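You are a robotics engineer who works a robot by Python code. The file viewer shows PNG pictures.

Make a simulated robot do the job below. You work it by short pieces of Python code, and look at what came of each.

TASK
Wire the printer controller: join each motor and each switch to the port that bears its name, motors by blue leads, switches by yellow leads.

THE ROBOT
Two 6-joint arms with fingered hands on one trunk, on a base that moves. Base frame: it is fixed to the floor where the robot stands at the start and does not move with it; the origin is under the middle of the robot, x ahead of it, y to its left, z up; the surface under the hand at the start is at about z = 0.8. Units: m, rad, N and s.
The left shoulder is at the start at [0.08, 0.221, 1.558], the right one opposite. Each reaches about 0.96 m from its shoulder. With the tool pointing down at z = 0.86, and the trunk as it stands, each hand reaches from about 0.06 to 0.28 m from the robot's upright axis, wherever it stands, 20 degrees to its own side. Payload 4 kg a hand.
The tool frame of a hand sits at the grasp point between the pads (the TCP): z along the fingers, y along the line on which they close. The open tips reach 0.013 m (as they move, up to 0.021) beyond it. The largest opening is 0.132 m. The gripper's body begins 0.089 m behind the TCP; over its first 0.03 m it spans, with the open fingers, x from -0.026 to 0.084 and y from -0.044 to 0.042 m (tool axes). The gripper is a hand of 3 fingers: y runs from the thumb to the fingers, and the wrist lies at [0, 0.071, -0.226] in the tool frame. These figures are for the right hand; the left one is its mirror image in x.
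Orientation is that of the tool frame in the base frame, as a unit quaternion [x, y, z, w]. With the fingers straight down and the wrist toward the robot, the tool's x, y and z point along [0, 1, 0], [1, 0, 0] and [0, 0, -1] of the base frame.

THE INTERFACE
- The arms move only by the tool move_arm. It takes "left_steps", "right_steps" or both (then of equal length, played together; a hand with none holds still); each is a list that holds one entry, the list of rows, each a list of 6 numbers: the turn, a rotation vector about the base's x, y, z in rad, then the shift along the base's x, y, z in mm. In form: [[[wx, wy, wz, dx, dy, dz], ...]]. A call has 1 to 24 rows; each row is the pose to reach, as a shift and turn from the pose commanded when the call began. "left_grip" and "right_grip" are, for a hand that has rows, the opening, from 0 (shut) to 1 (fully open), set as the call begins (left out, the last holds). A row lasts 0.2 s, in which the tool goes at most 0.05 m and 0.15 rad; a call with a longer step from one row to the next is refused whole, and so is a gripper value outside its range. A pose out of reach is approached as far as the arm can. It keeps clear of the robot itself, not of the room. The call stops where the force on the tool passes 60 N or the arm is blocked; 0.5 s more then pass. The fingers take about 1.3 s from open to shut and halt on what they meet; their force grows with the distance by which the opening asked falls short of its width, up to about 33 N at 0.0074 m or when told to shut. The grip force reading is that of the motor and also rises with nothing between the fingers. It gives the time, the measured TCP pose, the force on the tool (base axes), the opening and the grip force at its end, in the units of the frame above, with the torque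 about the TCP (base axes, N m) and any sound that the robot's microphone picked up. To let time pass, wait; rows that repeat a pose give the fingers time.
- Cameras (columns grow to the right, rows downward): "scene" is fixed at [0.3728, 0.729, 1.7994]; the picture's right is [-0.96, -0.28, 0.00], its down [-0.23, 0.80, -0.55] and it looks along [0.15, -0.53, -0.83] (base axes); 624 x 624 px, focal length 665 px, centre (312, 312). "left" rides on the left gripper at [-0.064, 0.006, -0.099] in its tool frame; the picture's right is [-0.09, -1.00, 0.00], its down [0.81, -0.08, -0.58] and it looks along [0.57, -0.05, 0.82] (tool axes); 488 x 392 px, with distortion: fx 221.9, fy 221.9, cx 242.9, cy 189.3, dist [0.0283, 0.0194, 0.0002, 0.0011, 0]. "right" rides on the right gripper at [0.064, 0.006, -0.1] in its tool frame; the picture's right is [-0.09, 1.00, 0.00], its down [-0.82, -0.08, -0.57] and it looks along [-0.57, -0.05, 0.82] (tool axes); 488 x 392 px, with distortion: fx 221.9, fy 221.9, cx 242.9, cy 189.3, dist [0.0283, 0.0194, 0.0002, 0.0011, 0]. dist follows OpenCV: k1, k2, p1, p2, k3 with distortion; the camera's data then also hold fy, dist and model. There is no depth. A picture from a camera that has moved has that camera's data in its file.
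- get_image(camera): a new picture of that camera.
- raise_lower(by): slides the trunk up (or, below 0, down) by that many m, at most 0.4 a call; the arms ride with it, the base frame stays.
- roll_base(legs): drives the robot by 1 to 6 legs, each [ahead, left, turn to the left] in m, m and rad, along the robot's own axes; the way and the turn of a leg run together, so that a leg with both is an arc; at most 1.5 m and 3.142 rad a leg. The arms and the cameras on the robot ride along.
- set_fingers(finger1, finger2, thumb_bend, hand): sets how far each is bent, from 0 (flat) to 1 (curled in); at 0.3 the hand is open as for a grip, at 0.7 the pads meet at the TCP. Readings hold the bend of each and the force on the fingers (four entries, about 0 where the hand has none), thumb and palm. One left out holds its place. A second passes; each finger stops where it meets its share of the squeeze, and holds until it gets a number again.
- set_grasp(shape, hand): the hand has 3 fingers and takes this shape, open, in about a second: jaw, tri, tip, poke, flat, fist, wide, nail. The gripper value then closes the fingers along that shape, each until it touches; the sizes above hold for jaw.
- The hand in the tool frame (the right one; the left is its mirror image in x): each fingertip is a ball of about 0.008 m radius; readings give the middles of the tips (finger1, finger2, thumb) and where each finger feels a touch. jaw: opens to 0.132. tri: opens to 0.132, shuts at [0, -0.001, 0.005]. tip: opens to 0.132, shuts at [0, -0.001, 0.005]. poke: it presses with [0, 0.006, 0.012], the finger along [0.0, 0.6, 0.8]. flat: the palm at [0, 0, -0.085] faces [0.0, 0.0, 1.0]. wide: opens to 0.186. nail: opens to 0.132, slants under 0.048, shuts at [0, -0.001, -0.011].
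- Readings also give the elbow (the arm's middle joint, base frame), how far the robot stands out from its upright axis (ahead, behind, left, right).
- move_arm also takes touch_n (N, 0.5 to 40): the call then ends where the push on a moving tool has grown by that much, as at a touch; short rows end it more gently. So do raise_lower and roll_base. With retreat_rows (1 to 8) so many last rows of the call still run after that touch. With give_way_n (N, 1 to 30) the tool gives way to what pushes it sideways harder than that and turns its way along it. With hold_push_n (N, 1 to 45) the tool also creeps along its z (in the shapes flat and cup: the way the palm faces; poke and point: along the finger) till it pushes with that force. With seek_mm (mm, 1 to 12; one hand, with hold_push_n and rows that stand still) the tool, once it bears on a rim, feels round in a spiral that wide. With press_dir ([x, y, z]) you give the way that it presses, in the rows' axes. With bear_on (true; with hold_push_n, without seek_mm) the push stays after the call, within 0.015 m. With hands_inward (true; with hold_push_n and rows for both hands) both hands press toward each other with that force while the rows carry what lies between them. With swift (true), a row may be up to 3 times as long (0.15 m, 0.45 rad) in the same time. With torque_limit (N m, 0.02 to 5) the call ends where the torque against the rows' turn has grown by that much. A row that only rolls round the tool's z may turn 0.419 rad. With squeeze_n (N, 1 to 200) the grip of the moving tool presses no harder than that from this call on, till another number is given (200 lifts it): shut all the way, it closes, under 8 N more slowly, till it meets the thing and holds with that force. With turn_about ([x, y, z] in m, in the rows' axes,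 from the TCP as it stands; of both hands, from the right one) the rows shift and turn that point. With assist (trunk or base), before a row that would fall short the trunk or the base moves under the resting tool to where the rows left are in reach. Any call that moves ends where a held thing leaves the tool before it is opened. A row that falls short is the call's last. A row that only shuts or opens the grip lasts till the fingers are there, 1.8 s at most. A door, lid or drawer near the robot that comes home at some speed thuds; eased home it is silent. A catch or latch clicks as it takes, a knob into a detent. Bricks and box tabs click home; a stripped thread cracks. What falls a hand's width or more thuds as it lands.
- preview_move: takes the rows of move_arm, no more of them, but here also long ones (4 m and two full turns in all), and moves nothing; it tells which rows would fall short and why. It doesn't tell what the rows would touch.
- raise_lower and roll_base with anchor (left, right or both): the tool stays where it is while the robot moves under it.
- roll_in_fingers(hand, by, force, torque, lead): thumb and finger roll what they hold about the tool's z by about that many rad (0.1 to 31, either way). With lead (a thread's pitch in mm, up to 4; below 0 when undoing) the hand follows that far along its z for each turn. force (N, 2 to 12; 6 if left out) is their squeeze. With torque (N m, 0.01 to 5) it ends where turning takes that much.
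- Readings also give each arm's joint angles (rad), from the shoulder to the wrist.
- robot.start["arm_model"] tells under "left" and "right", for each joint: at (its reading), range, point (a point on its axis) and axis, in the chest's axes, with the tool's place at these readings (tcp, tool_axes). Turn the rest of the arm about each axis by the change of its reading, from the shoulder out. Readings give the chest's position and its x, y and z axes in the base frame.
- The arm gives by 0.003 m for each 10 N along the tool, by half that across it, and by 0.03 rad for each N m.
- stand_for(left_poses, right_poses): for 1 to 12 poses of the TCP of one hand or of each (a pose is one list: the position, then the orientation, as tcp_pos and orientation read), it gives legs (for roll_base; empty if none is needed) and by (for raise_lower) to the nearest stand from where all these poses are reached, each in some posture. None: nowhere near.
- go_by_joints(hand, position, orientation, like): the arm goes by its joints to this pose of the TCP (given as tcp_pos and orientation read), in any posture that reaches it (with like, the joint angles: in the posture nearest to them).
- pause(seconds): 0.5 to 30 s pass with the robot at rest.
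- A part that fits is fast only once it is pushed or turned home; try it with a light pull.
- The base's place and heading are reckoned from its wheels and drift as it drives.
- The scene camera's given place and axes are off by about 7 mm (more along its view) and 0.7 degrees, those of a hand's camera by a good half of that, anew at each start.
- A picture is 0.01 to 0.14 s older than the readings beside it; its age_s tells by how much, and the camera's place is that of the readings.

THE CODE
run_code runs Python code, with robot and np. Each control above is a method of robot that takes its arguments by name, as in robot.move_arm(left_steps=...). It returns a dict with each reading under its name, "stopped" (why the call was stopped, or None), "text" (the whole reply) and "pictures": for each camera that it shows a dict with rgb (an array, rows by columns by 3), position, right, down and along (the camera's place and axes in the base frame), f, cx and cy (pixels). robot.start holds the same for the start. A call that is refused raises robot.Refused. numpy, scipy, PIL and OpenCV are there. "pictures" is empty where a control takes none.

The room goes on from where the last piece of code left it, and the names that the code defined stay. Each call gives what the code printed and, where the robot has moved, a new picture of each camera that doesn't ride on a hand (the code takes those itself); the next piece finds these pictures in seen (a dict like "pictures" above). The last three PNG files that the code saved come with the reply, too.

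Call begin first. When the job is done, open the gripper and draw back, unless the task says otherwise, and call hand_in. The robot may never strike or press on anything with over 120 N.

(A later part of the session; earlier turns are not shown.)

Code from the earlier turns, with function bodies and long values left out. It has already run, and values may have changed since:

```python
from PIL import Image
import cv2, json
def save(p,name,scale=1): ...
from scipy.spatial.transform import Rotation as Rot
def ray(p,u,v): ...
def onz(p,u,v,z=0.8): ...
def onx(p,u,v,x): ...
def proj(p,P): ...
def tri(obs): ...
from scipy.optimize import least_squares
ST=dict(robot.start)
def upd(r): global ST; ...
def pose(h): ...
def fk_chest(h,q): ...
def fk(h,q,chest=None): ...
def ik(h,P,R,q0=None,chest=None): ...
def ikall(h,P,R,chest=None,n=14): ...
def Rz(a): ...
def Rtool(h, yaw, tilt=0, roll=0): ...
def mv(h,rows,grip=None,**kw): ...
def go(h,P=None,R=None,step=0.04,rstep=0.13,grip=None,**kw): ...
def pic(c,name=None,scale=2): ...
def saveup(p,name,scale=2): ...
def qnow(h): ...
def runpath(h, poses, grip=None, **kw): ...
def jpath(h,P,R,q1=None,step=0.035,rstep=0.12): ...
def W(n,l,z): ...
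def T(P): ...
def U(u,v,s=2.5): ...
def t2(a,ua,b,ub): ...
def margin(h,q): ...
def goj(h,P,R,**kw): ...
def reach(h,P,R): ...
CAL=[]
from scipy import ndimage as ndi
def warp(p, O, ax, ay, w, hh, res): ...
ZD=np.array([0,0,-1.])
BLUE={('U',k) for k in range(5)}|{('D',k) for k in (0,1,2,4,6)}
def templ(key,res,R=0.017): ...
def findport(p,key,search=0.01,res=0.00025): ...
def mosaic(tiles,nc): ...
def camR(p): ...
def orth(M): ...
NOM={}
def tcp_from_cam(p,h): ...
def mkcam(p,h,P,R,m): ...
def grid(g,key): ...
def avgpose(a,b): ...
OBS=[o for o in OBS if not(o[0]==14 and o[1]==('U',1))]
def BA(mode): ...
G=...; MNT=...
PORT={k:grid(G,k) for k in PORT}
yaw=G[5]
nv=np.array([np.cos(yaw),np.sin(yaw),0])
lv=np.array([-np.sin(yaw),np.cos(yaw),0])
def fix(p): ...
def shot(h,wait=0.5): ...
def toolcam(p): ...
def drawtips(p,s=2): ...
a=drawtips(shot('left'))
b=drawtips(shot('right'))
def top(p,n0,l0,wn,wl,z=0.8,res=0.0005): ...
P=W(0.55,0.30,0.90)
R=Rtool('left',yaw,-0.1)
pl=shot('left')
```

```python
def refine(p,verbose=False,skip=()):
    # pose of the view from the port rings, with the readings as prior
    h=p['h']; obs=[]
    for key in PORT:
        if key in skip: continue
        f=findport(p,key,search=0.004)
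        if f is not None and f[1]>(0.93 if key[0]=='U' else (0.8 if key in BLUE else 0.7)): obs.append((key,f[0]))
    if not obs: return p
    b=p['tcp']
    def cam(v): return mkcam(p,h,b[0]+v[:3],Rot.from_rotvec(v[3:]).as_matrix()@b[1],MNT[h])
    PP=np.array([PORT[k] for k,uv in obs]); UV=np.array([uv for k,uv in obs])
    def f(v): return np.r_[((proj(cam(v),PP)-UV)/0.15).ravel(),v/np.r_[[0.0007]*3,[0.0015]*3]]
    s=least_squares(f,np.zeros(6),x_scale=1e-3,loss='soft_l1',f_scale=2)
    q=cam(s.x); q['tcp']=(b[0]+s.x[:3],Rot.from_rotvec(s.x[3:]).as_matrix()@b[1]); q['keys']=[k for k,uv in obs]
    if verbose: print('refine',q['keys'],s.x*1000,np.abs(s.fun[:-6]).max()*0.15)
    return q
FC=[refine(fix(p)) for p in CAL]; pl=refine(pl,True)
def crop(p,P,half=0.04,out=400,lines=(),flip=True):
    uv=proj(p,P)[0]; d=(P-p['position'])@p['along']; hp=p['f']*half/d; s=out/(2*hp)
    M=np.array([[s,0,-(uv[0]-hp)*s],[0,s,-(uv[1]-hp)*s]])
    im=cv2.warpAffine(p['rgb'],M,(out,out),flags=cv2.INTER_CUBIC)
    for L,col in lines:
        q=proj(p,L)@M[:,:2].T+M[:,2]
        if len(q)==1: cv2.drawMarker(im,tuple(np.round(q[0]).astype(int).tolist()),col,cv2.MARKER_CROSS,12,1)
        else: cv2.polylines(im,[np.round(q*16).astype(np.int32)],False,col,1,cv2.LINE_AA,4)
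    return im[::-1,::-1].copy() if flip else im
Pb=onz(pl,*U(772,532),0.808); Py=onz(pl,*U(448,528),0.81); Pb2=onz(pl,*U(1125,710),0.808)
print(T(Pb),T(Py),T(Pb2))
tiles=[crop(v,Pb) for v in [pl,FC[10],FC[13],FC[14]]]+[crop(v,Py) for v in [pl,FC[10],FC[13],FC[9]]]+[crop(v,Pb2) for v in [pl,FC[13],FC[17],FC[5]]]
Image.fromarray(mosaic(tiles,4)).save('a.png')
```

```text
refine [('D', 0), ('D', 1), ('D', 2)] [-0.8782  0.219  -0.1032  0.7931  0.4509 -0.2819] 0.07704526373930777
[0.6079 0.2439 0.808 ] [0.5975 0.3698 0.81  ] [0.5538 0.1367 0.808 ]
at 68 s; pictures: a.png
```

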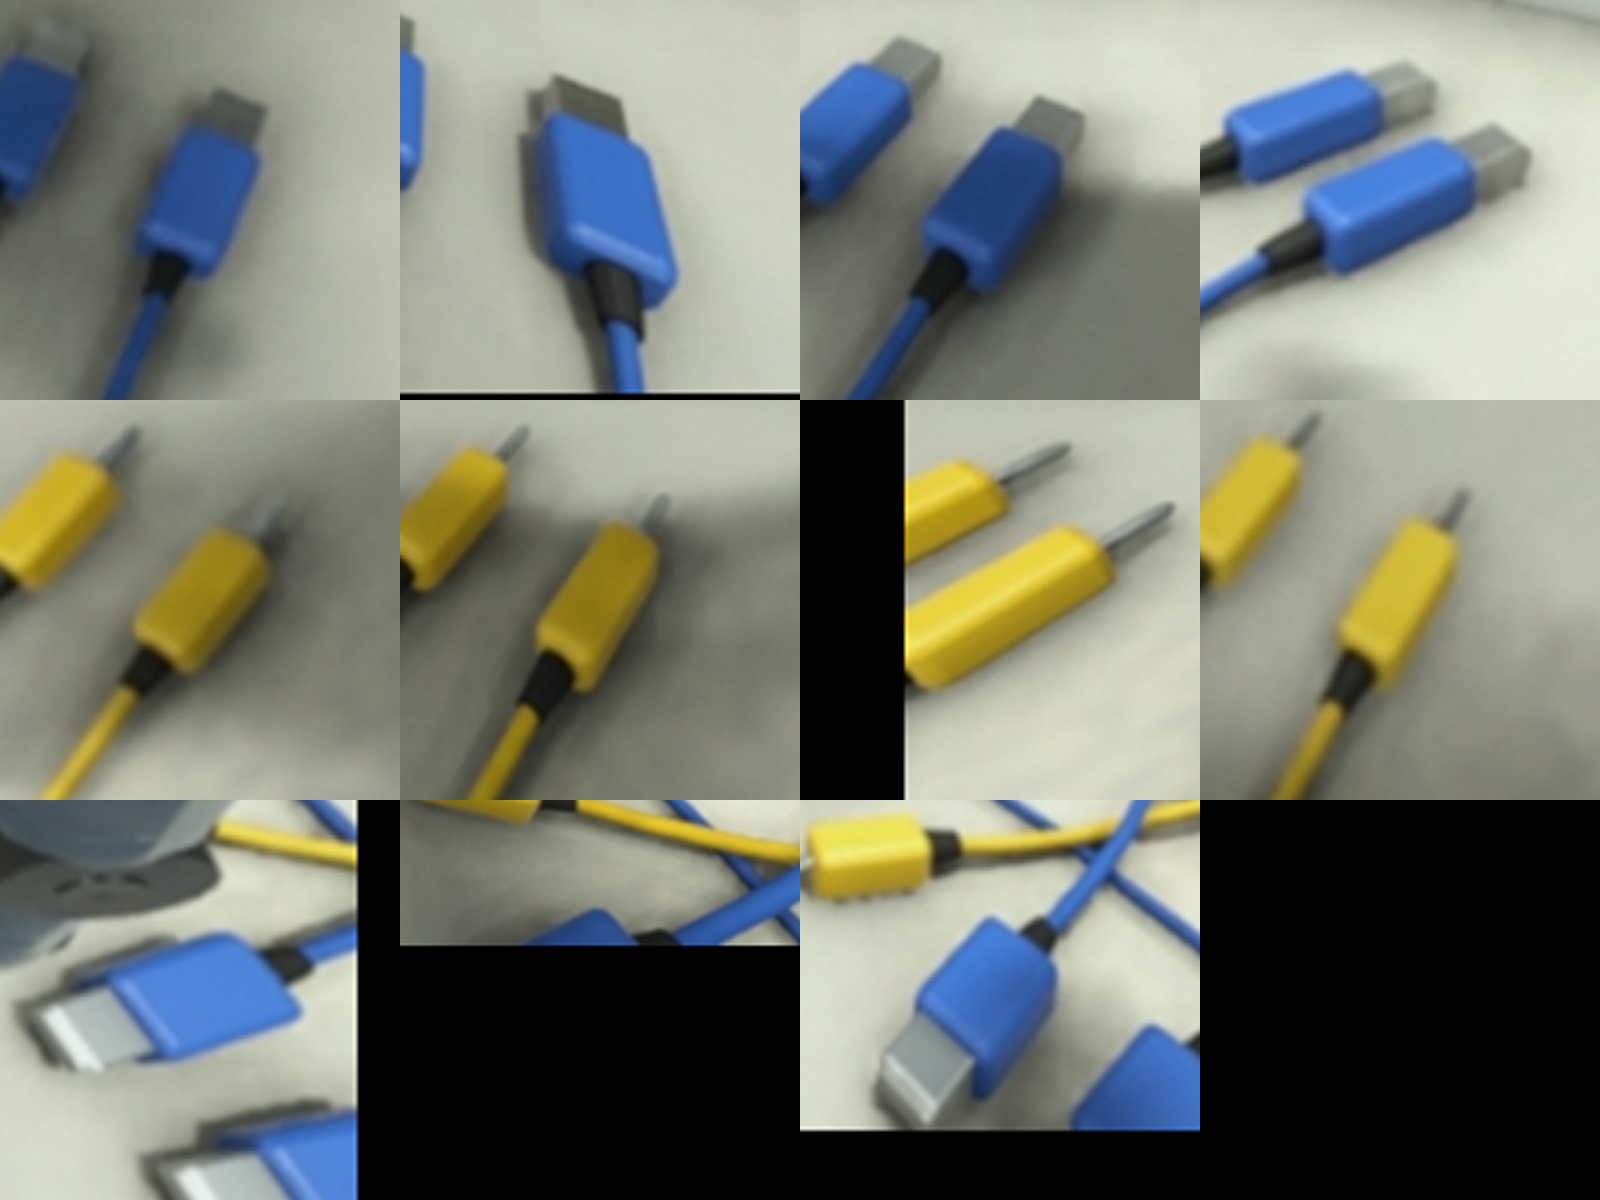

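```python
from scipy.spatial import ConvexHull
def chroma(rgb,col):
    f=rgb.astype(np.float32)
    if col=='b': return f[...,2]-f[...,0]+8
    return np.minimum(f[...,0],f[...,1]*1.15)-f[...,2]-12
def contour(p,P,col,half=0.035,s=4,thr=35,opening=0.0030):
    uv=proj(p,P)[0]; d=np.linalg.norm(P-p['position']); da=(P-p['position'])@p['along']; hp=int(p['f']*half/da*d/da)+3
    x0=int(uv[0])-hp;y0=int(uv[1])-hp
    c=chroma(p['rgb'],col); c=cv2.copyMakeBorder(c,400,400,400,400,cv2.BORDER_CONSTANT,value=0)[y0+400:y0+400+2*hp,x0+400:x0+400+2*hp]
    mx=ndi.gaussian_filter(ndi.maximum_filter(c,5),0.7)
    c4=cv2.resize(c,None,fx=s,fy=s,interpolation=cv2.INTER_CUBIC); m4=cv2.resize(mx,None,fx=s,fy=s,interpolation=cv2.INTER_LINEAR)
    m=((c4>0.5*m4)&(c4>thr)).astype(np.uint8)
    k=max(3,int(2*opening*p['f']/da*s)|1); ker=cv2.getStructuringElement(cv2.MORPH_ELLIPSE,(k,k))
    mo=cv2.morphologyEx(m,cv2.MORPH_OPEN,ker); n,lab=cv2.connectedComponents(mo)
    if n<2: return None
    cen=(uv-[x0,y0]+.5)*s; ys,xs=np.nonzero(lab); i=np.argmin((xs-cen[0])**2+(ys-cen[1])**2)
    mo=(lab==lab[ys[i],xs[i]]).astype(np.uint8); mo=cv2.dilate(mo,np.ones((2*s+1,2*s+1),np.uint8))&m
    cs,_=cv2.findContours(mo,cv2.RETR_EXTERNAL,cv2.CHAIN_APPROX_NONE); cc=max(cs,key=len)[:,0].astype(float)
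    cc=(cc+.5)/s-.5+[x0,y0]
    cc=cc[(cc[:,0]>1)&(cc[:,0]<486)&(cc[:,1]>1)&(cc[:,1]<390)] if 'dist' in p else cc
    return cc[::3]
_sp=np.array([[np.cos(a)*np.cos(b),np.sin(a)*np.cos(b),np.sin(b)] for a in np.linspace(0,np.pi/2,5) for b in np.linspace(0,np.pi/2,5)[:-1]]+[[0,0,1]])
_sg=np.array([[i,j,k] for i in(-1,1) for j in(-1,1) for k in(-1,1)])
def rbox(dim):
    L,Wd,H,r=dim
    return np.concatenate([s*(np.array([L,Wd,H])/2-r+r*_sp) for s in _sg])
def sdist(uv,cc):
    eq=ConvexHull(uv).equations
    return (cc@eq[:,:2].T+eq[:,2]).max(1)+0.125
def Rplug(a,pitch=0,roll=0): return Rot.from_euler('ZYX',[a,pitch,roll]).as_matrix()
def hull(p,pts):
    uv=proj(p,pts); v=ConvexHull(uv).vertices; return pts[np.r_[v,v[0]]]
def fitdims(sets,col,d0):
    data=[[(v,contour(v,P,col)) for v in vs] for P,a,vs in sets]
    def f(x):
        out=[]
        for i,dd in enumerate(data):
            y=x[4+4*i:8+4*i]; pts=rbox(x[:4])@Rplug(y[3]).T+y[:3]
            for v,cc in dd: out.append(sdist(proj(v,pts),cc))
        return np.concatenate(out)
    x0=np.r_[d0,np.concatenate([np.r_[P,a] for P,a,vs in sets])]
    s=least_squares(f,x0,x_scale=np.r_[[1e-3]*4,np.tile([1e-3,1e-3,1e-3,0.05],len(sets))],loss='soft_l1',f_scale=0.3,diff_step=None)
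    print(col,s.x[:4]*1000,np.std(s.fun)); tiles=[]
    for i,dd in enumerate(data):
        y=s.x[4+4*i:8+4*i]; print(T(y[:3]),np.degrees(y[3]-yaw)); pts=rbox(s.x[:4])@Rplug(y[3]).T+y[:3]
        for v,cc in dd: tiles.append(crop(v,y[:3],out=300,lines=[(hull(v,pts),(255,0,0))]))
    return s.x,tiles
Pb1=onz(pl,*U(682,492),0.808); Py1=onz(pl,*U(372,487),0.81); Py3=onz(FC[13],*U(712,652,2),0.808)
xb,tb=fitdims([(Pb,yaw-0.3,[pl,FC[10],FC[13],FC[14],FC[9]]),(Pb2,yaw+1.7,[pl,FC[17],FC[5]])],'b',[0.03,0.018,0.013,0.002])
xy,ty=fitdims([(Py,yaw-0.4,[pl,FC[10],FC[9],FC[18]]),(Py3,yaw+1.57,[FC[13],FC[17],FC[5],FC[14]])],'y',[0.03,0.013,0.013,0.002])
Image.fromarray(mosaic(tb+ty,4)).save('a.png')
```

```text
Traceback (most recent call last):
  File "code16", line 50, in <module>
    xb,tb=fitdims([(Pb,yaw-0.3,[pl,FC[10],FC[13],FC[14],FC[9]]),(Pb2,yaw+1.7,[pl,FC[17],FC[5]])],'b',[0.03,0.018,0.013,0.002])
          ~~~~~~~^^^^^^^^^^^^^^^^^^^^^^^^^^^^^^^^^^^^^^^^^^^^^^^^^^^^^^^^^^^^^^^^^^^^^^^^^^^^^^^^^^^^^^^^^^^^^^^^^^^^^^^^^^^^^
  File "code16", line 35, in fitdims
    data=[[(v,contour(v,P,col)) for v in vs] for P,a,vs in sets]
              ~~~~~~~^^^^^^^^^
  File "code16", line 12, in contour
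    c4=cv2.resize(c,None,fx=s,fy=s,interpolation=cv2.INTER_CUBIC); m4=cv2.resize(mx,None,fx=s,fy=s,interpolation=cv2.INTER_LINEAR)
cv2.error: OpenCV(4.12.0) /io/opencv/modules/imgproc/src/resize.cpp:4208: error: (-215:Assertion failed) !ssize.empty() in function 'resize'
at 68 s; pictures: none, as the robot has not moved
```

```python
def vis(v,P,m=12):
    uv=proj(v,P)[0]; return (P-v['position'])@v['along']>0.03 and m<uv[0]<488-m and m<uv[1]<392-m
def flt(sets): return [(P,a,[v for v in vs if vis(v,P)]) for P,a,vs in sets]
xb,tb=fitdims(flt([(Pb,yaw-0.3,[pl,FC[10],FC[13],FC[14],FC[9]]),(Pb2,yaw+1.7,[pl,FC[17],FC[5],FC[7]])]),'b',[0.03,0.018,0.013,0.002])
xy,ty=fitdims(flt([(Py,yaw-0.4,[pl,FC[10],FC[9],FC[18]]),(Py3,yaw+1.57,[FC[13],FC[17],FC[5],FC[14]])]),'y',[0.03,0.013,0.013,0.002])
Image.fromarray(mosaic(tb+ty,4)).save('a.png')
```

```text
b [24.9574 16.0178  9.9603  0.5217] 1.1957411600997718
[0.6077 0.2443 0.8083] -21.94139395382694
[0.5544 0.138  0.8089] 114.46301316451245
y [26.6172 12.4009 12.1066  2.3082] 0.626053792279679
[0.5993 0.3698 0.8077] -24.342551080395527
[0.592  0.1461 0.8092] 83.73203286077312
at 68 s; pictures: a.png
```

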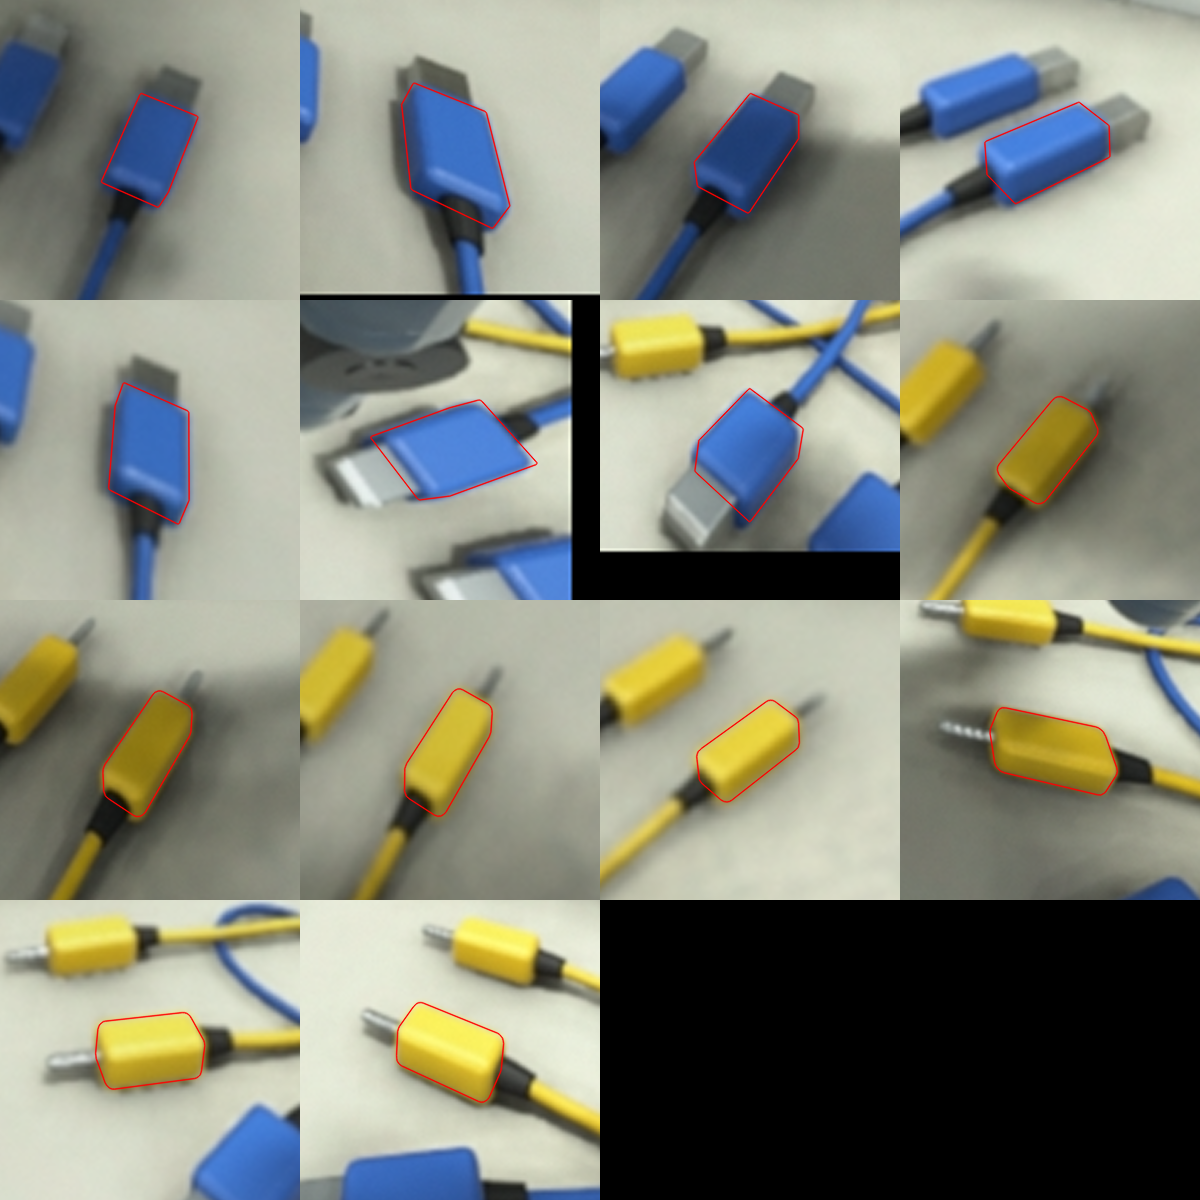

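```python
DIM={'b':np.array([0.026,0.0165,0.012,0.002]),'y':np.array([0.0265,0.0124,0.0122,0.0023])}
NF=G[0]; ZT=0.802
r=go('left',W(0.58,0.25,0.90),Rtool('left',yaw,0.27),grip=0.02/0.132)
r=go('left',W(NF-0.06,0.252,0.85),step=0.02,touch_n=5)
print(T(pose('left')[0]),qnow('left'),T(fk('left',qnow('left'))[2][5]))
# right camera looks to the left along the panel
for n_,l_,z_,a,t_ in [(0.6,-0.02,0.98,1.3,0.9),(0.6,-0.05,0.98,1.4,0.9),(0.6,-0.05,1.0,1.2,0.8),(0.58,-0.05,1.0,1.0,0.8)]:
    R=Rtool('right',yaw+a,t_);P=W(n_,l_,z_); q,e=ik('right',P,R); print(q,e,[T(x) for x in fk('right',q)[2][4:]])
```

```text
[0.6391 0.255  0.8502] [ 0.15   0.204  0.     1.532 -0.71  -1.517 -1.473] [0.5761 0.1831 1.0707]
[-0.3251  0.2101  0.      1.6695  0.3997 -0.8723 -2.4777] 1.3340921152524108e-09 [array([ 0.2651, -0.201 ,  1.0496]), array([ 0.4846, -0.1713,  1.1203]), array([ 0.5392, -0.1429,  1.087 ])]
[-0.2335  0.2417  0.      1.6266  0.5867 -0.9492 -2.6884] 1.987547197836147e-11 [array([ 0.2782, -0.2216,  1.0521]), array([ 0.5003, -0.2121,  1.1203]), array([ 0.5518, -0.1784,  1.087 ])]
[-0.3194  0.2102  0.      1.7803  0.2084 -1.003  -2.3543] 1.3580664246117086e-14 [array([ 0.2649, -0.2024,  1.0625]), array([ 0.4755, -0.1752,  1.1573]), array([ 0.5314, -0.1557,  1.1199])]
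[-0.3994  0.1163  0.      1.9025 -0.072  -1.0138 -2.0523] 2.1610079700557866e-11 [array([ 0.228 , -0.1913,  1.0565]), array([ 0.4331, -0.1479,  1.1573]), array([ 0.4918, -0.1399,  1.1199])]
at 73 s; pictures: scene
```

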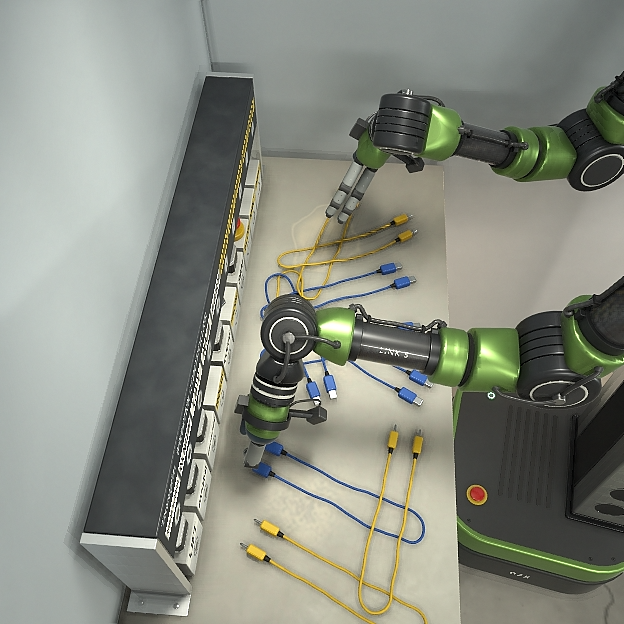

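```python
r=goj('right',W(0.58,-0.07,0.98),Rtool('right',yaw+1.3,0.9))
ps=shot('right'); saveup(ps,'a.png',2.5)
Pl,Rl=pose('left')
im=warp(ps,W(0.62,0.235,0.98),nv,ZD,700,800,0.0005)
for n_ in np.arange(0.5,0.76,0.02):
    x=int((n_-0.62)/0.0005+350); cv2.line(im,(x,0),(x,800),(255,0,0) if abs(n_-0.7)<.001 else (255,255,0),1) if abs((n_*100)%4)<.1 or abs(n_-0.7)<.001 else None
Image.fromarray(im).save('b.png')
s=pic('scene'); Image.fromarray(s['rgb'][280:500,180:400]).resize((880,880),Image.LANCZOS).save('c.png')
```

```text
at 77 s; pictures: scene, a.png, b.png, c.png
```

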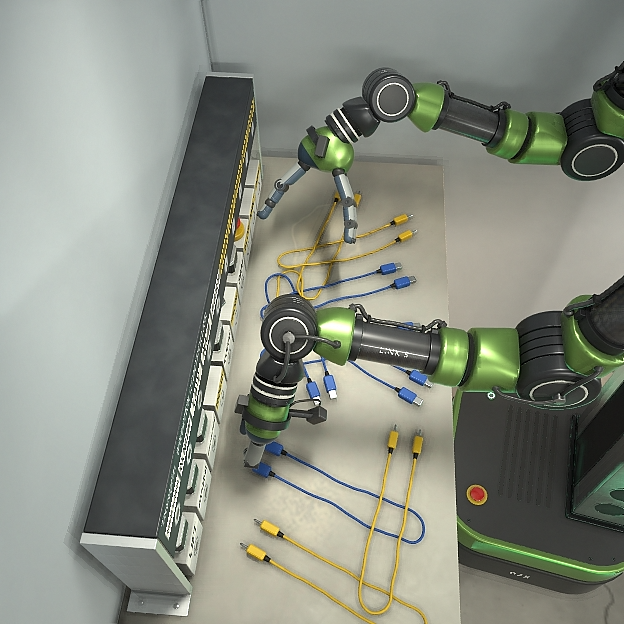

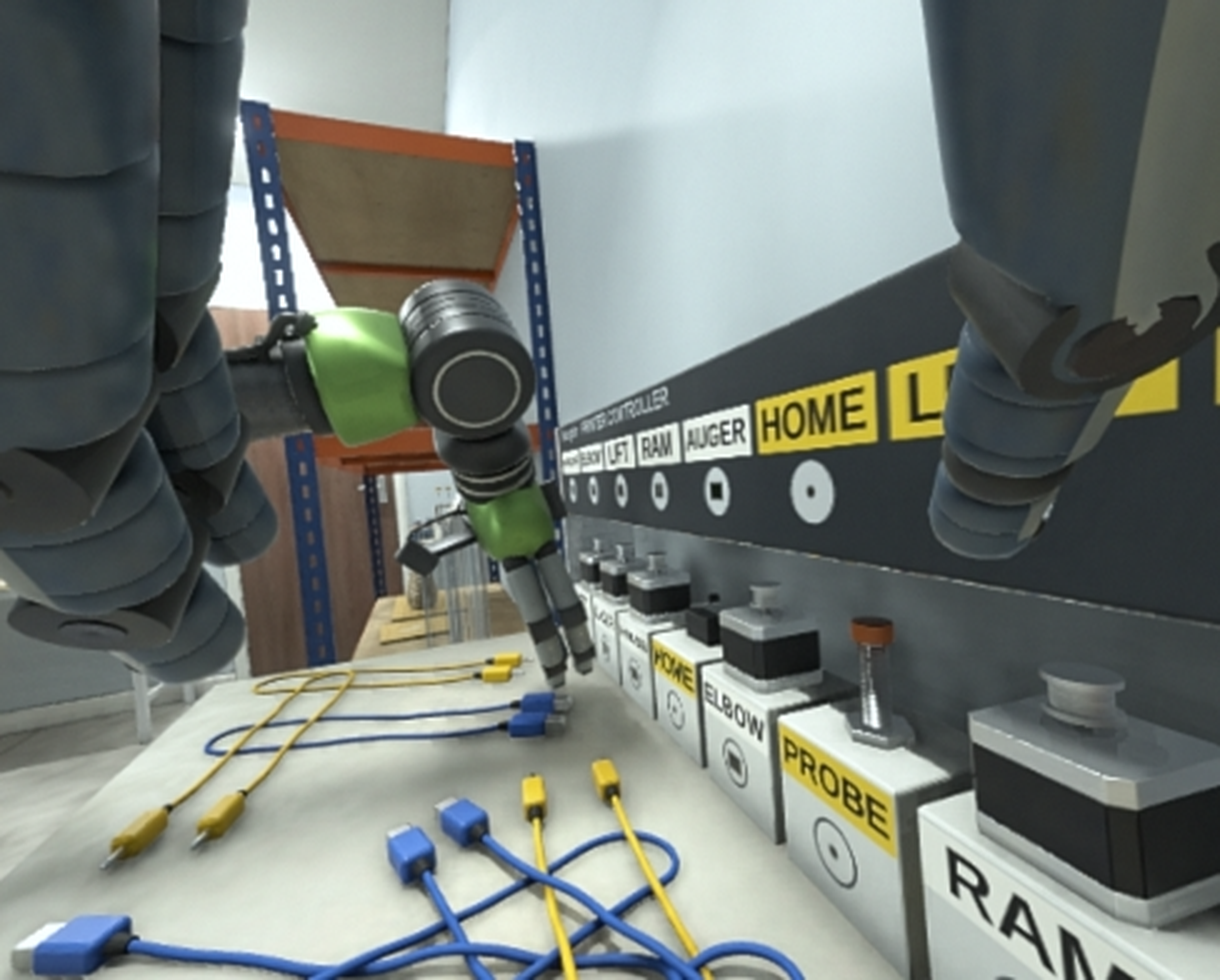

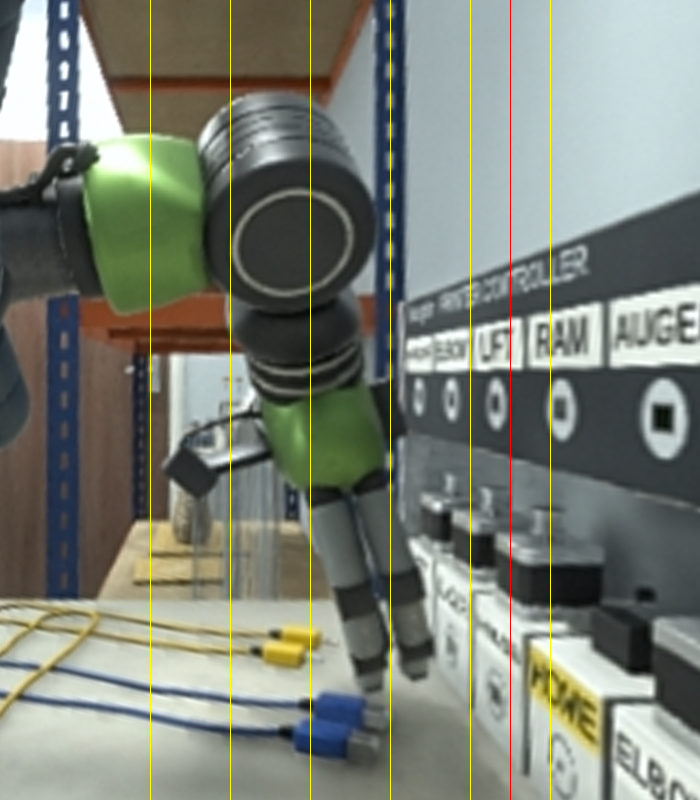

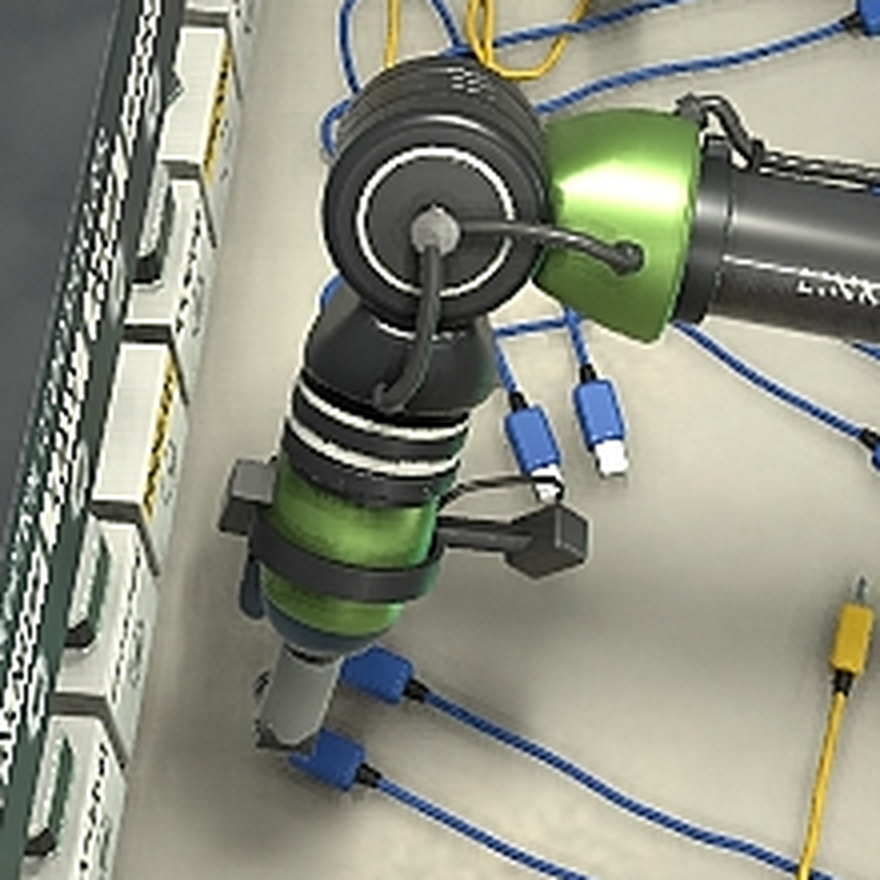

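```python
def fitdims(sets,col,d0):
    data=[[(v,contour(v,P,col)) for v in vs] for P,a,vs in sets]
    def f(x):
        out=[]
        for i,dd in enumerate(data):
            y=x[4+4*i:8+4*i]; pts=rbox(x[:4])@Rplug(y[3]).T+y[:3]
            for v,cc in dd: out.append(sdist(proj(v,pts),cc))
        return np.concatenate(out)
    x=np.r_[d0,np.concatenate([np.r_[P,a] for P,a,vs in sets])]
    for fs,ls in[(0.5,'soft_l1'),(0.25,'cauchy')]:
        s=least_squares(f,x,x_scale=np.r_[[1e-3]*4,np.tile([1e-3,1e-3,1e-3,0.05],len(sets))],loss=ls,f_scale=fs); x=s.x
    print(col,s.x[:4]*1000,np.median(abs(s.fun)))
    for i,dd in enumerate(data):
        y=s.x[4+4*i:8+4*i]; print(T(y[:3]),np.degrees(y[3]-yaw))
    return s.x
sb=flt([(Pb,yaw-0.3,[pl,FC[10],FC[13],FC[14],FC[9]]),(Pb1,yaw-0.3,[pl,FC[10],FC[13],FC[14],FC[9]])])
sy=flt([(Py,yaw-0.4,[pl,FC[10],FC[9],FC[18]]),(Py3,yaw+1.57,[FC[13],FC[17],FC[5],FC[14]])])
xb=fitdims(sb,'b',DIM['b']); xy=fitdims(sy,'y',DIM['y'])
DIM={'b':xb[:4].copy(),'y':xy[:4].copy()}
TIPL={'b':0.012,'y':0.014}
def tippts(col):
    L=DIM[col][0]/2
    if col=='b': return np.array([[L+a*TIPL[col],b*0.006,c*0.004] for a in(0,1) for b in(-1,1) for c in(-1,1)])
    u=np.linspace(0,6.283,12); return np.array([[L+a,r_*np.cos(t),r_*np.sin(t)] for a,r_ in[(0,.002),(TIPL[col]-.002,.002),(TIPL[col]-.0006,.0014),(TIPL[col],1e-4)] for t in u])
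def overlay(v,col,P,R,half=0.03,out=400,extra=(),cen=None):
    return crop(v,P+R[:,0]*0.006 if cen is None else cen,half=half,out=out,lines=[(hull(v,rbox(DIM[col])@R.T+P),(255,0,0)),(hull(v,tippts(col)@R.T+P),(0,255,0))]+list(extra))
tiles=[overlay(v,'b',xb[4:7],Rplug(xb[7])) for v in sb[0][2][:4]]+[overlay(v,'y',xy[8:11],Rplug(xy[11])) for v in sy[1][2][:4]]
Image.fromarray(mosaic(tiles,4)).save('a.png')
```

```text
b [27.8168 16.4722 12.5985  3.0929] 0.21776626620634376
[0.6071 0.2445 0.8082] -22.146744735685054
[0.6217 0.2805 0.8081] -22.382279248917637
y [27.4956 12.5819 12.7948  2.9699] 0.15903828524194807
[0.5989 0.3699 0.8077] -24.490646251440513
[0.5923 0.146  0.8089] 83.75561252482444
at 77 s; pictures: a.png
```

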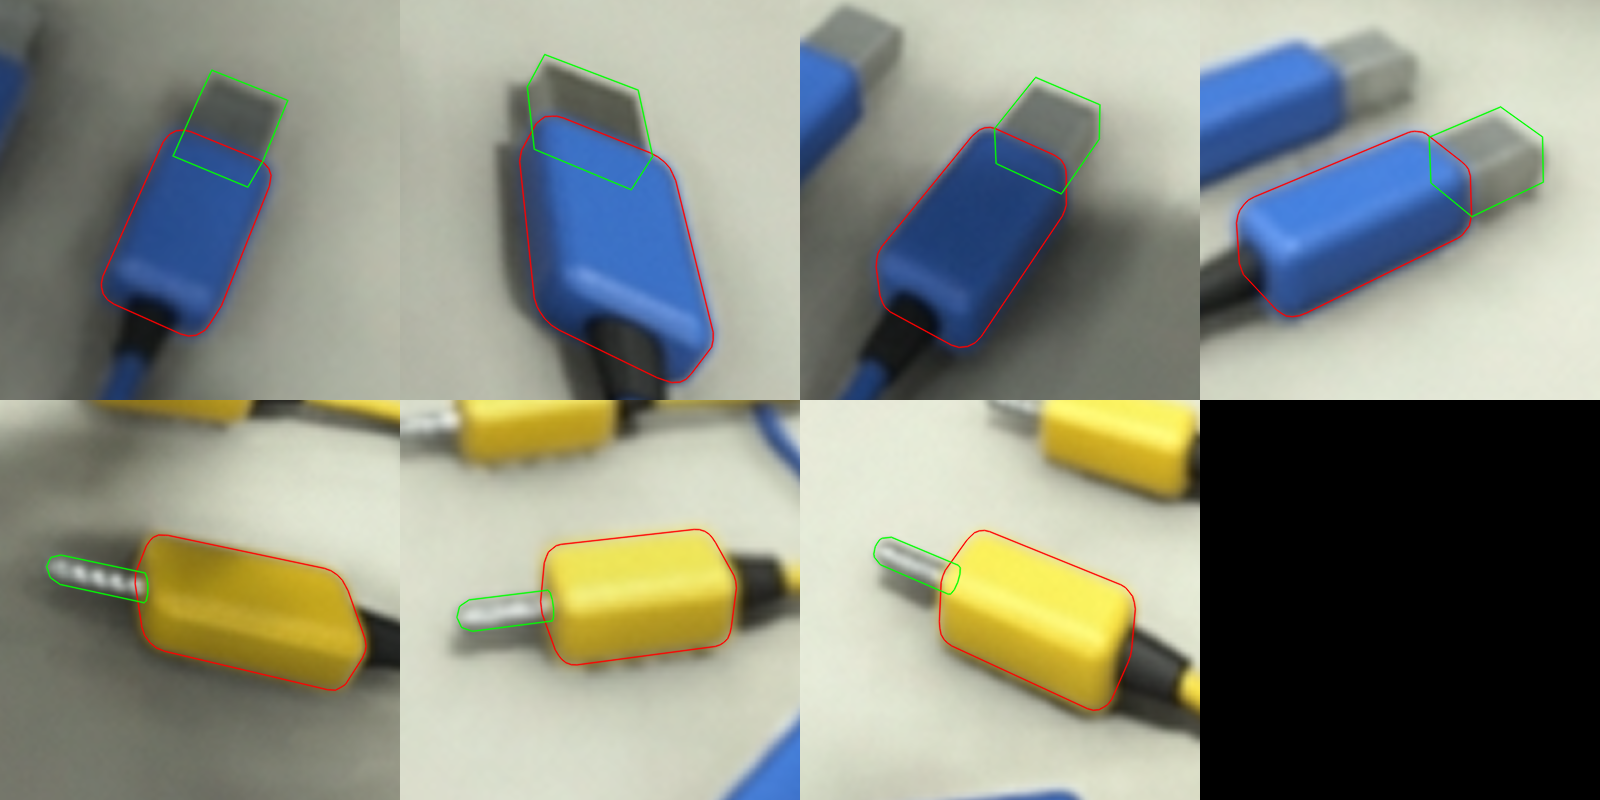

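```python
TIPL['b']=0.011
ZP=0.8082
def plugfit(p,col,P0,a0,z=ZP,n_it=2):
    P=np.array([P0[0],P0[1],z]);a=a0; pts0=rbox(DIM[col])
    for it in range(n_it):
        cc=contour(p,P,col)
        def f(x): return sdist(proj(p,pts0@Rplug(x[2]).T+[x[0],x[1],z]),cc)
        x=np.array([P[0],P[1],a])
        for fs,ls in[(1,'soft_l1'),(0.3,'cauchy')]:
            s=least_squares(f,x,x_scale=[1e-3,1e-3,0.05],loss=ls,f_scale=fs); x=s.x
        P=np.array([x[0],x[1],z]);a=x[2]
    return P,a,np.median(abs(s.fun))
SG={'left':-1,'right':1}
def grasp_pose(h,col,P,a,tilt=0.21,roll=0.06,s1=0.008,zr=0.0085):
    R=Rtool(h,0,tilt,SG[h]*roll); w=DIM[col][1]/2+0.008
    fx=-0.012*SG[h]
    F1=R@[fx,w-0.001,0.0046];F2=R@[-fx,w-0.001,0.0046];Th=R@[0,-w-0.001,0.0037]
    t=np.array([0.014-s1-F1[0],-((F1[1]+F2[1])/2+Th[1])/2,(ZT+zr-ZP)-F2[2]])
    return P+Rz(a)@t,Rz(a)@R
def settle(h,P,R,tol=0.0012,n=2,**kw):
    for i in range(n):
        r=go(h,P,R,**kw)
        if r['stopped']: return r
        upd(robot.pause(seconds=0.5))
        if np.linalg.norm(pose(h)[0]-P)<tol: break
    return r
h='left';col='b'
P,a=xb[4:7].copy(),xb[7]
Pg,Rg=grasp_pose(h,col,P,a)
r=go(h,W(0.60,0.245,0.86),grip=0.028/0.132)
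r=settle(h,Pg+[0,0,0.022],Rg)
p=shot(h); P,a,e=plugfit(p,col,P,a); print(T(P),np.degrees(a-yaw),e, ST['left_fingertips'])
Image.fromarray(np.hstack([overlay(p,col,P,Rplug(a),out=784,half=0.04),drawtips(p)])).save('a.png')
for n_,l_,z_,a_,t_ in [(0.57,0.07,0.88,1.3,0.8),(0.57,0.05,0.88,1.3,0.8),(0.57,0.08,0.9,1.3,0.6)]:
    R=Rtool('right',yaw+a_,t_);P_=W(n_,l_,z_); q,e=ik('right',P_,R); print(q,e,[T(x) for x in fk('right',q)[2][4:]])
```

```text
[0.6077 0.2454 0.8082] -22.06227116390411 0.36467786380747214 [[-0.0124, 0.022, 0.0056], [0.0115, 0.0217, 0.0052], [-0.0002, -0.0227, 0.004]]
[-0.5625  0.1935  0.      1.4492  0.0918 -0.6385 -2.2373] 1.4144225273508952e-10 [array([ 0.2425, -0.1512,  1.0205]), array([ 0.4586, -0.067 ,  1.0373]), array([ 0.5123, -0.042 ,  0.9999])]
[-0.5207  0.1743  0.      1.4744  0.1491 -0.6494 -2.305 ] 1.117234679806405e-11 [array([ 0.2393, -0.1621,  1.0191]), array([ 0.4586, -0.087 ,  1.0373]), array([ 0.5123, -0.062 ,  0.9999])]
[-0.6397  0.2679  0.      1.4906 -0.1281 -0.8809 -2.1624] 3.2788738795081977e-15 [array([ 0.262 , -0.1229,  1.0428]), array([ 0.4678, -0.0238,  1.0863]), array([ 0.5193, -0.0067,  1.042 ])]
at 81 s; pictures: scene, a.png
```

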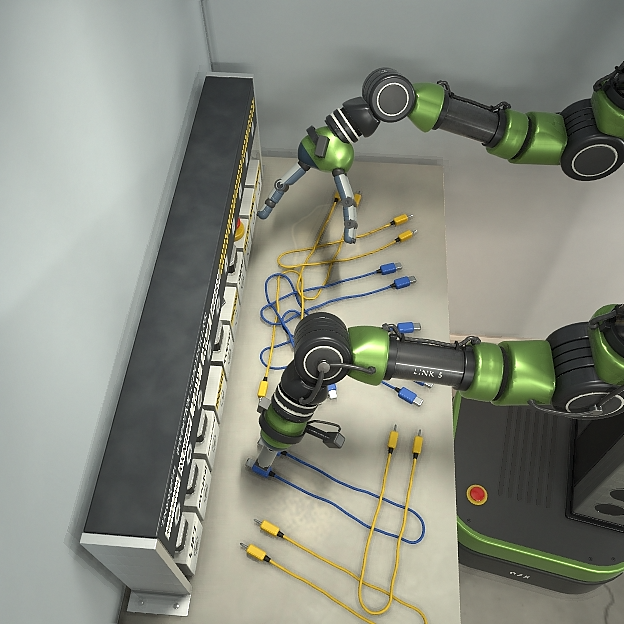

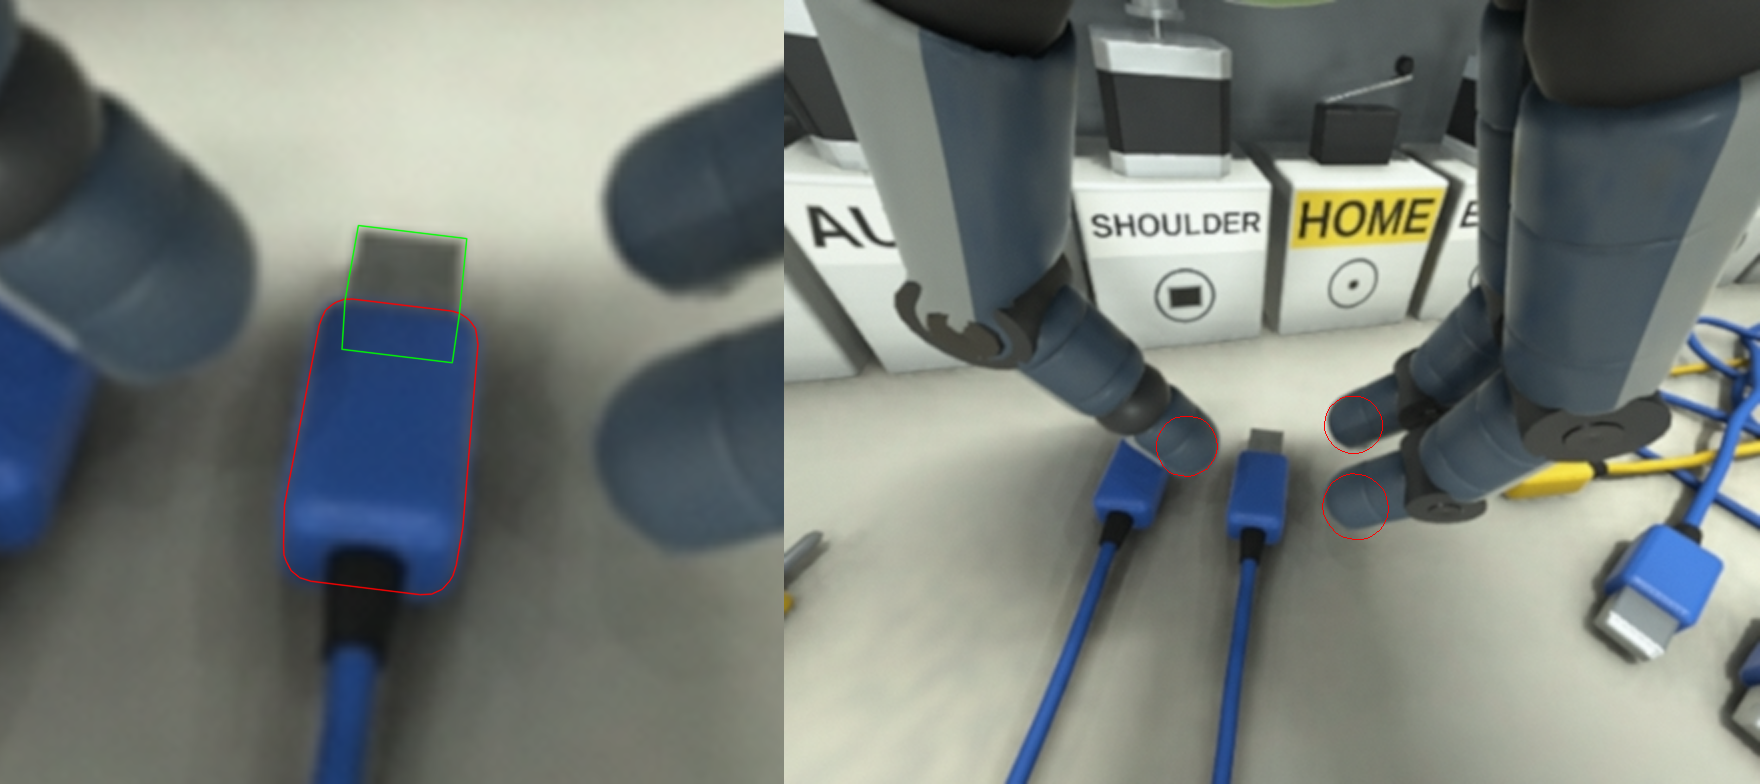

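```python
r=goj('right',W(0.57,0.03,0.885),Rtool('right',yaw+1.3,0.8))
Pg,Rg=grasp_pose(h,col,P,a)
r=go(h,Pg+[0,0,0.015],Rg,grip=0.023/0.132)
r=settle(h,Pg+[0,0,0.004],Rg,step=0.004)
def F(h): return np.array(ST[h+'_wrist_force'])
def FT(h): return T(F(h))
print(T(pose(h)[0]),T(Pg),F(h))
for i in range(8):
    r=mv(h,[[0,0,0,0,0,-0.7]]*3)
    print(T(pose(h)[0]),F(h),r['left_finger forces'])
    if F(h)[2]>1.2: break
print(r['text'])
p=shot(h); ps=shot('right',0)
P2,a2,e=plugfit(p,col,P,a); print(T(P2),np.degrees(a2-yaw),e)
Image.fromarray(np.hstack([overlay(p,col,P2,Rplug(a2),out=700,half=0.04),overlay(ps,col,P2,Rplug(a2),out=700,half=0.05)])).save('a.png')
```

```text
[0.6    0.2467 0.8209] [0.6012 0.2473 0.8166] [0.4 0.6 0.6]
[0.6007 0.2478 0.8186] [ 0.6  0.3 -0.3] [0.0, 0.1, 0.0, 0.0, 0.1, 0.0]
[0.6014 0.2473 0.8184] [ 0.5 -0.1  1.4] [0.0, 0.0, 0.1, 0.0, 0.2, 0.1]
time_s: 87.2
left_tcp_pos: [0.5437, 0.3568, 0.8184]
left_orientation: [0.989, -0.098, 0.104, 0.039]
left_wrist_force: [0.5, -0.1, 1.4]
left_mean force: [0.62, -0.3, 0.34]
left_torque: [0.03, 0.0, 0.0]
left_width: 0.0221
left_grip_force: 0.1
left_shape: jaw
left_bend: [0.63, 0.63, 0.63]
left_finger forces: [0.0, 0.0, 0.1, 0.0, 0.2, 0.1]
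left_fingertips: [[-0.0116, 0.0189, 0.005], [0.0124, 0.0193, 0.0064], [0.0007, -0.0199, 0.004]]
left_joint angles: [0.218, 0.08, 0.0, 1.614, -0.525, -1.269, -1.857]
left_elbow: [0.1473, 0.233, 1.0433]
right_tcp_pos: [0.5549, 0.1364, 0.8857]
right_orientation: [-0.624, 0.678, 0.263, 0.286]
right_wrist_force: [-0.1, 0.2, -0.6]
right_mean force: [-0.15, 0.07, -0.11]
right_torque: [0.0, 0.02, -0.01]
right_width: 0.132
right_grip_force: 0.1
right_shape: jaw
right_bend: [0.3, 0.3, 0.26]
right_finger forces: [0.1, 0.0, 0.0, 0.0, 0.0, 0.0]
right_fingertips: [[0.0125, 0.0742, 0.005], [-0.0123, 0.0744, 0.0048], [-0.0002, -0.0751, 0.0037]]
right_joint angles: [-0.476, 0.148, 0.0, 1.531, 0.197, -0.682, -2.365]
right_elbow: [0.1642, -0.1757, 1.0448]
left joints allow a turn about the tool's z of: [0.873, -1.222]
trunk travel left (down, up): [-0.661, 0.179]
robot x, y, heading: [0.0019, 0.0041, -0.001]
stands out: [0.642, 0.29, 0.425, 0.316]
chest position: [0.003, 0.001, 1.41]
chest axes: [[1.0, 0.0, -0.0021], [0.0, 1.0, -0.0007], [0.0021, 0.0007, 1.0]]
[0.6072 0.2443 0.8082] -20.303452838341293 0.4056658440708816
at 88 s; pictures: scene, a.png
```

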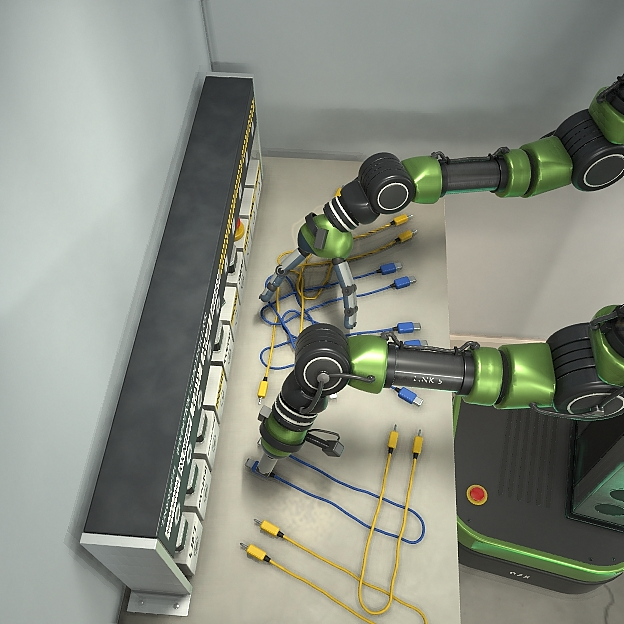

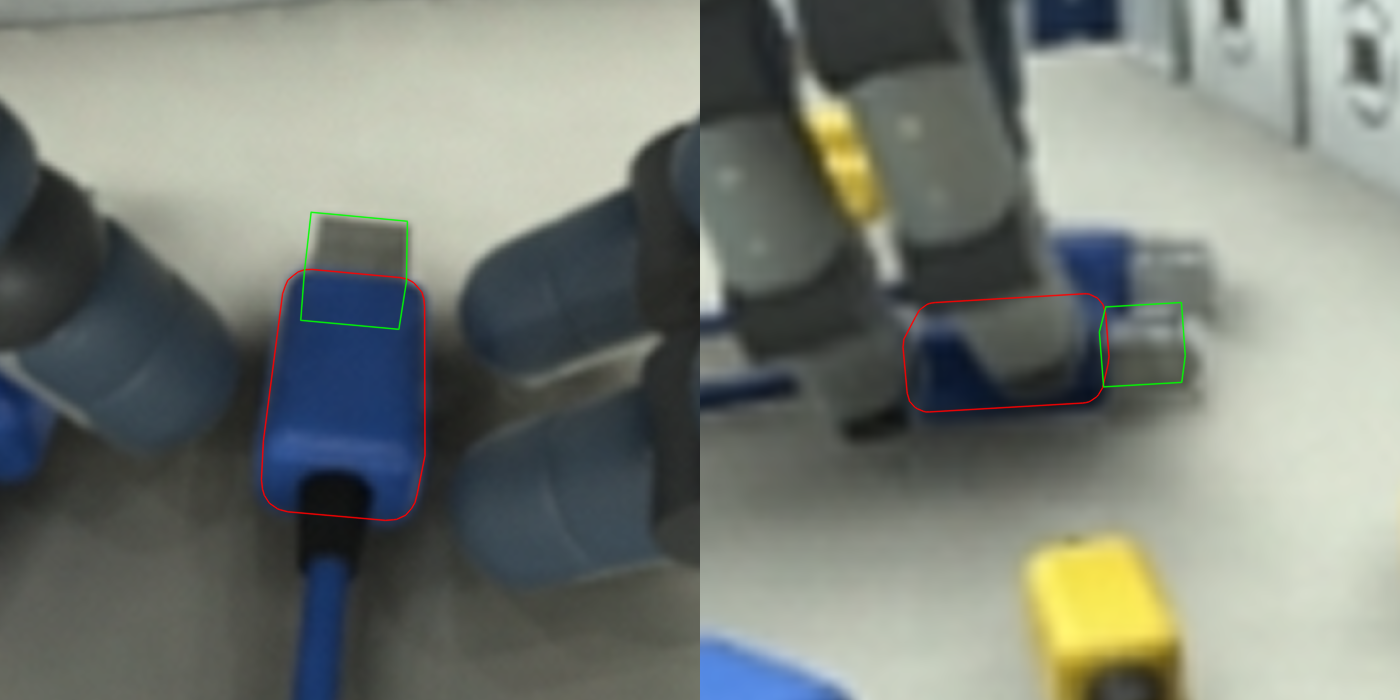

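```python
def MF(h): return np.array(ST[h+'_mean force'])
for i in range(8):
    r=mv(h,[[0,0,0,0,0,-0.6]]*4)
    print(T(pose(h)[0]),MF(h),r['left_finger forces'],[k for k in r if 'touch' in k])
    if MF(h)[2]>1.0 or max(r['left_finger forces'])>0.6: break
print(r['text'])
```

```text
[0.6015 0.2474 0.8185] [-0.14 -0.41  0.06] [0.1, 0.0, 0.0, 0.1, 0.2, 0.0] []
[0.6005 0.247  0.8175] [ 0.21 -0.22  0.14] [0.0, 0.0, 0.0, 0.0, 0.0, 0.1] []
[0.6007 0.2475 0.8167] [ 0.11 -0.6   0.05] [0.1, 0.0, 0.0, 0.0, 0.1, 0.0] []
[0.6007 0.2476 0.8167] [-0.14  0.11 -0.12] [0.1, 0.0, 0.0, 0.0, 0.0, 0.0] []
[0.6007 0.2478 0.8165] [ 0.49 -0.66  1.72] [1.0, 0.0, 0.0, 0.0, 0.7, 0.0] ['left_touch']
time_s: 92.3
left_tcp_pos: [0.5429, 0.3571, 0.8165]
left_orientation: [0.989, -0.098, 0.105, 0.04]
left_wrist_force: [0.2, -0.4, 1.0]
left_mean force: [0.49, -0.66, 1.72]
left_torque: [-0.02, -0.01, -0.03]
left_width: 0.0222
left_grip_force: 0.1
left_shape: jaw
left_bend: [0.63, 0.63, 0.63]
left_finger forces: [1.0, 0.0, 0.0, 0.0, 0.7, 0.0]
left_fingertips: [[-0.0129, 0.0192, 0.0046], [0.0124, 0.0193, 0.0064], [0.0007, -0.0199, 0.004]]
left_touch: [[-0.0162, 0.0183, 0.0146], -, [-0.004, -0.025, 0.0103]]
left_joint angles: [0.22, 0.077, 0.0, 1.611, -0.525, -1.264, -1.857]
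left_elbow: [0.1463, 0.2375, 1.042]
right_tcp_pos: [0.5546, 0.1361, 0.8859]
right_orientation: [-0.624, 0.678, 0.263, 0.286]
right_wrist_force: [-0.1, 0.8, -0.2]
right_mean force: [-0.09, 0.09, 0.05]
right_torque: [0.0, 0.0, 0.03]
right_width: 0.132
right_grip_force: 0.0
right_shape: jaw
right_bend: [0.3, 0.3, 0.26]
right_finger forces: [0.1, 0.0, 0.0, 0.0, 0.1, 0.0]
right_fingertips: [[0.0125, 0.0742, 0.005], [-0.0123, 0.0744, 0.0048], [-0.0002, -0.0751, 0.0037]]
right_joint angles: [-0.476, 0.148, 0.0, 1.529, 0.197, -0.682, -2.365]
right_elbow: [0.1642, -0.1757, 1.0448]
left joints allow a turn about the tool's z of: [0.873, -1.222]
trunk travel left (down, up): [-0.661, 0.179]
robot x, y, heading: [0.0019, 0.0041, -0.001]
stands out: [0.642, 0.29, 0.425, 0.317]
chest position: [0.0028, 0.0008, 1.41]
chest axes: [[1.0, -0.0001, -0.002], [0.0001, 1.0, -0.0005], [0.002, 0.0005, 1.0]]
at 92 s; pictures: scene
```

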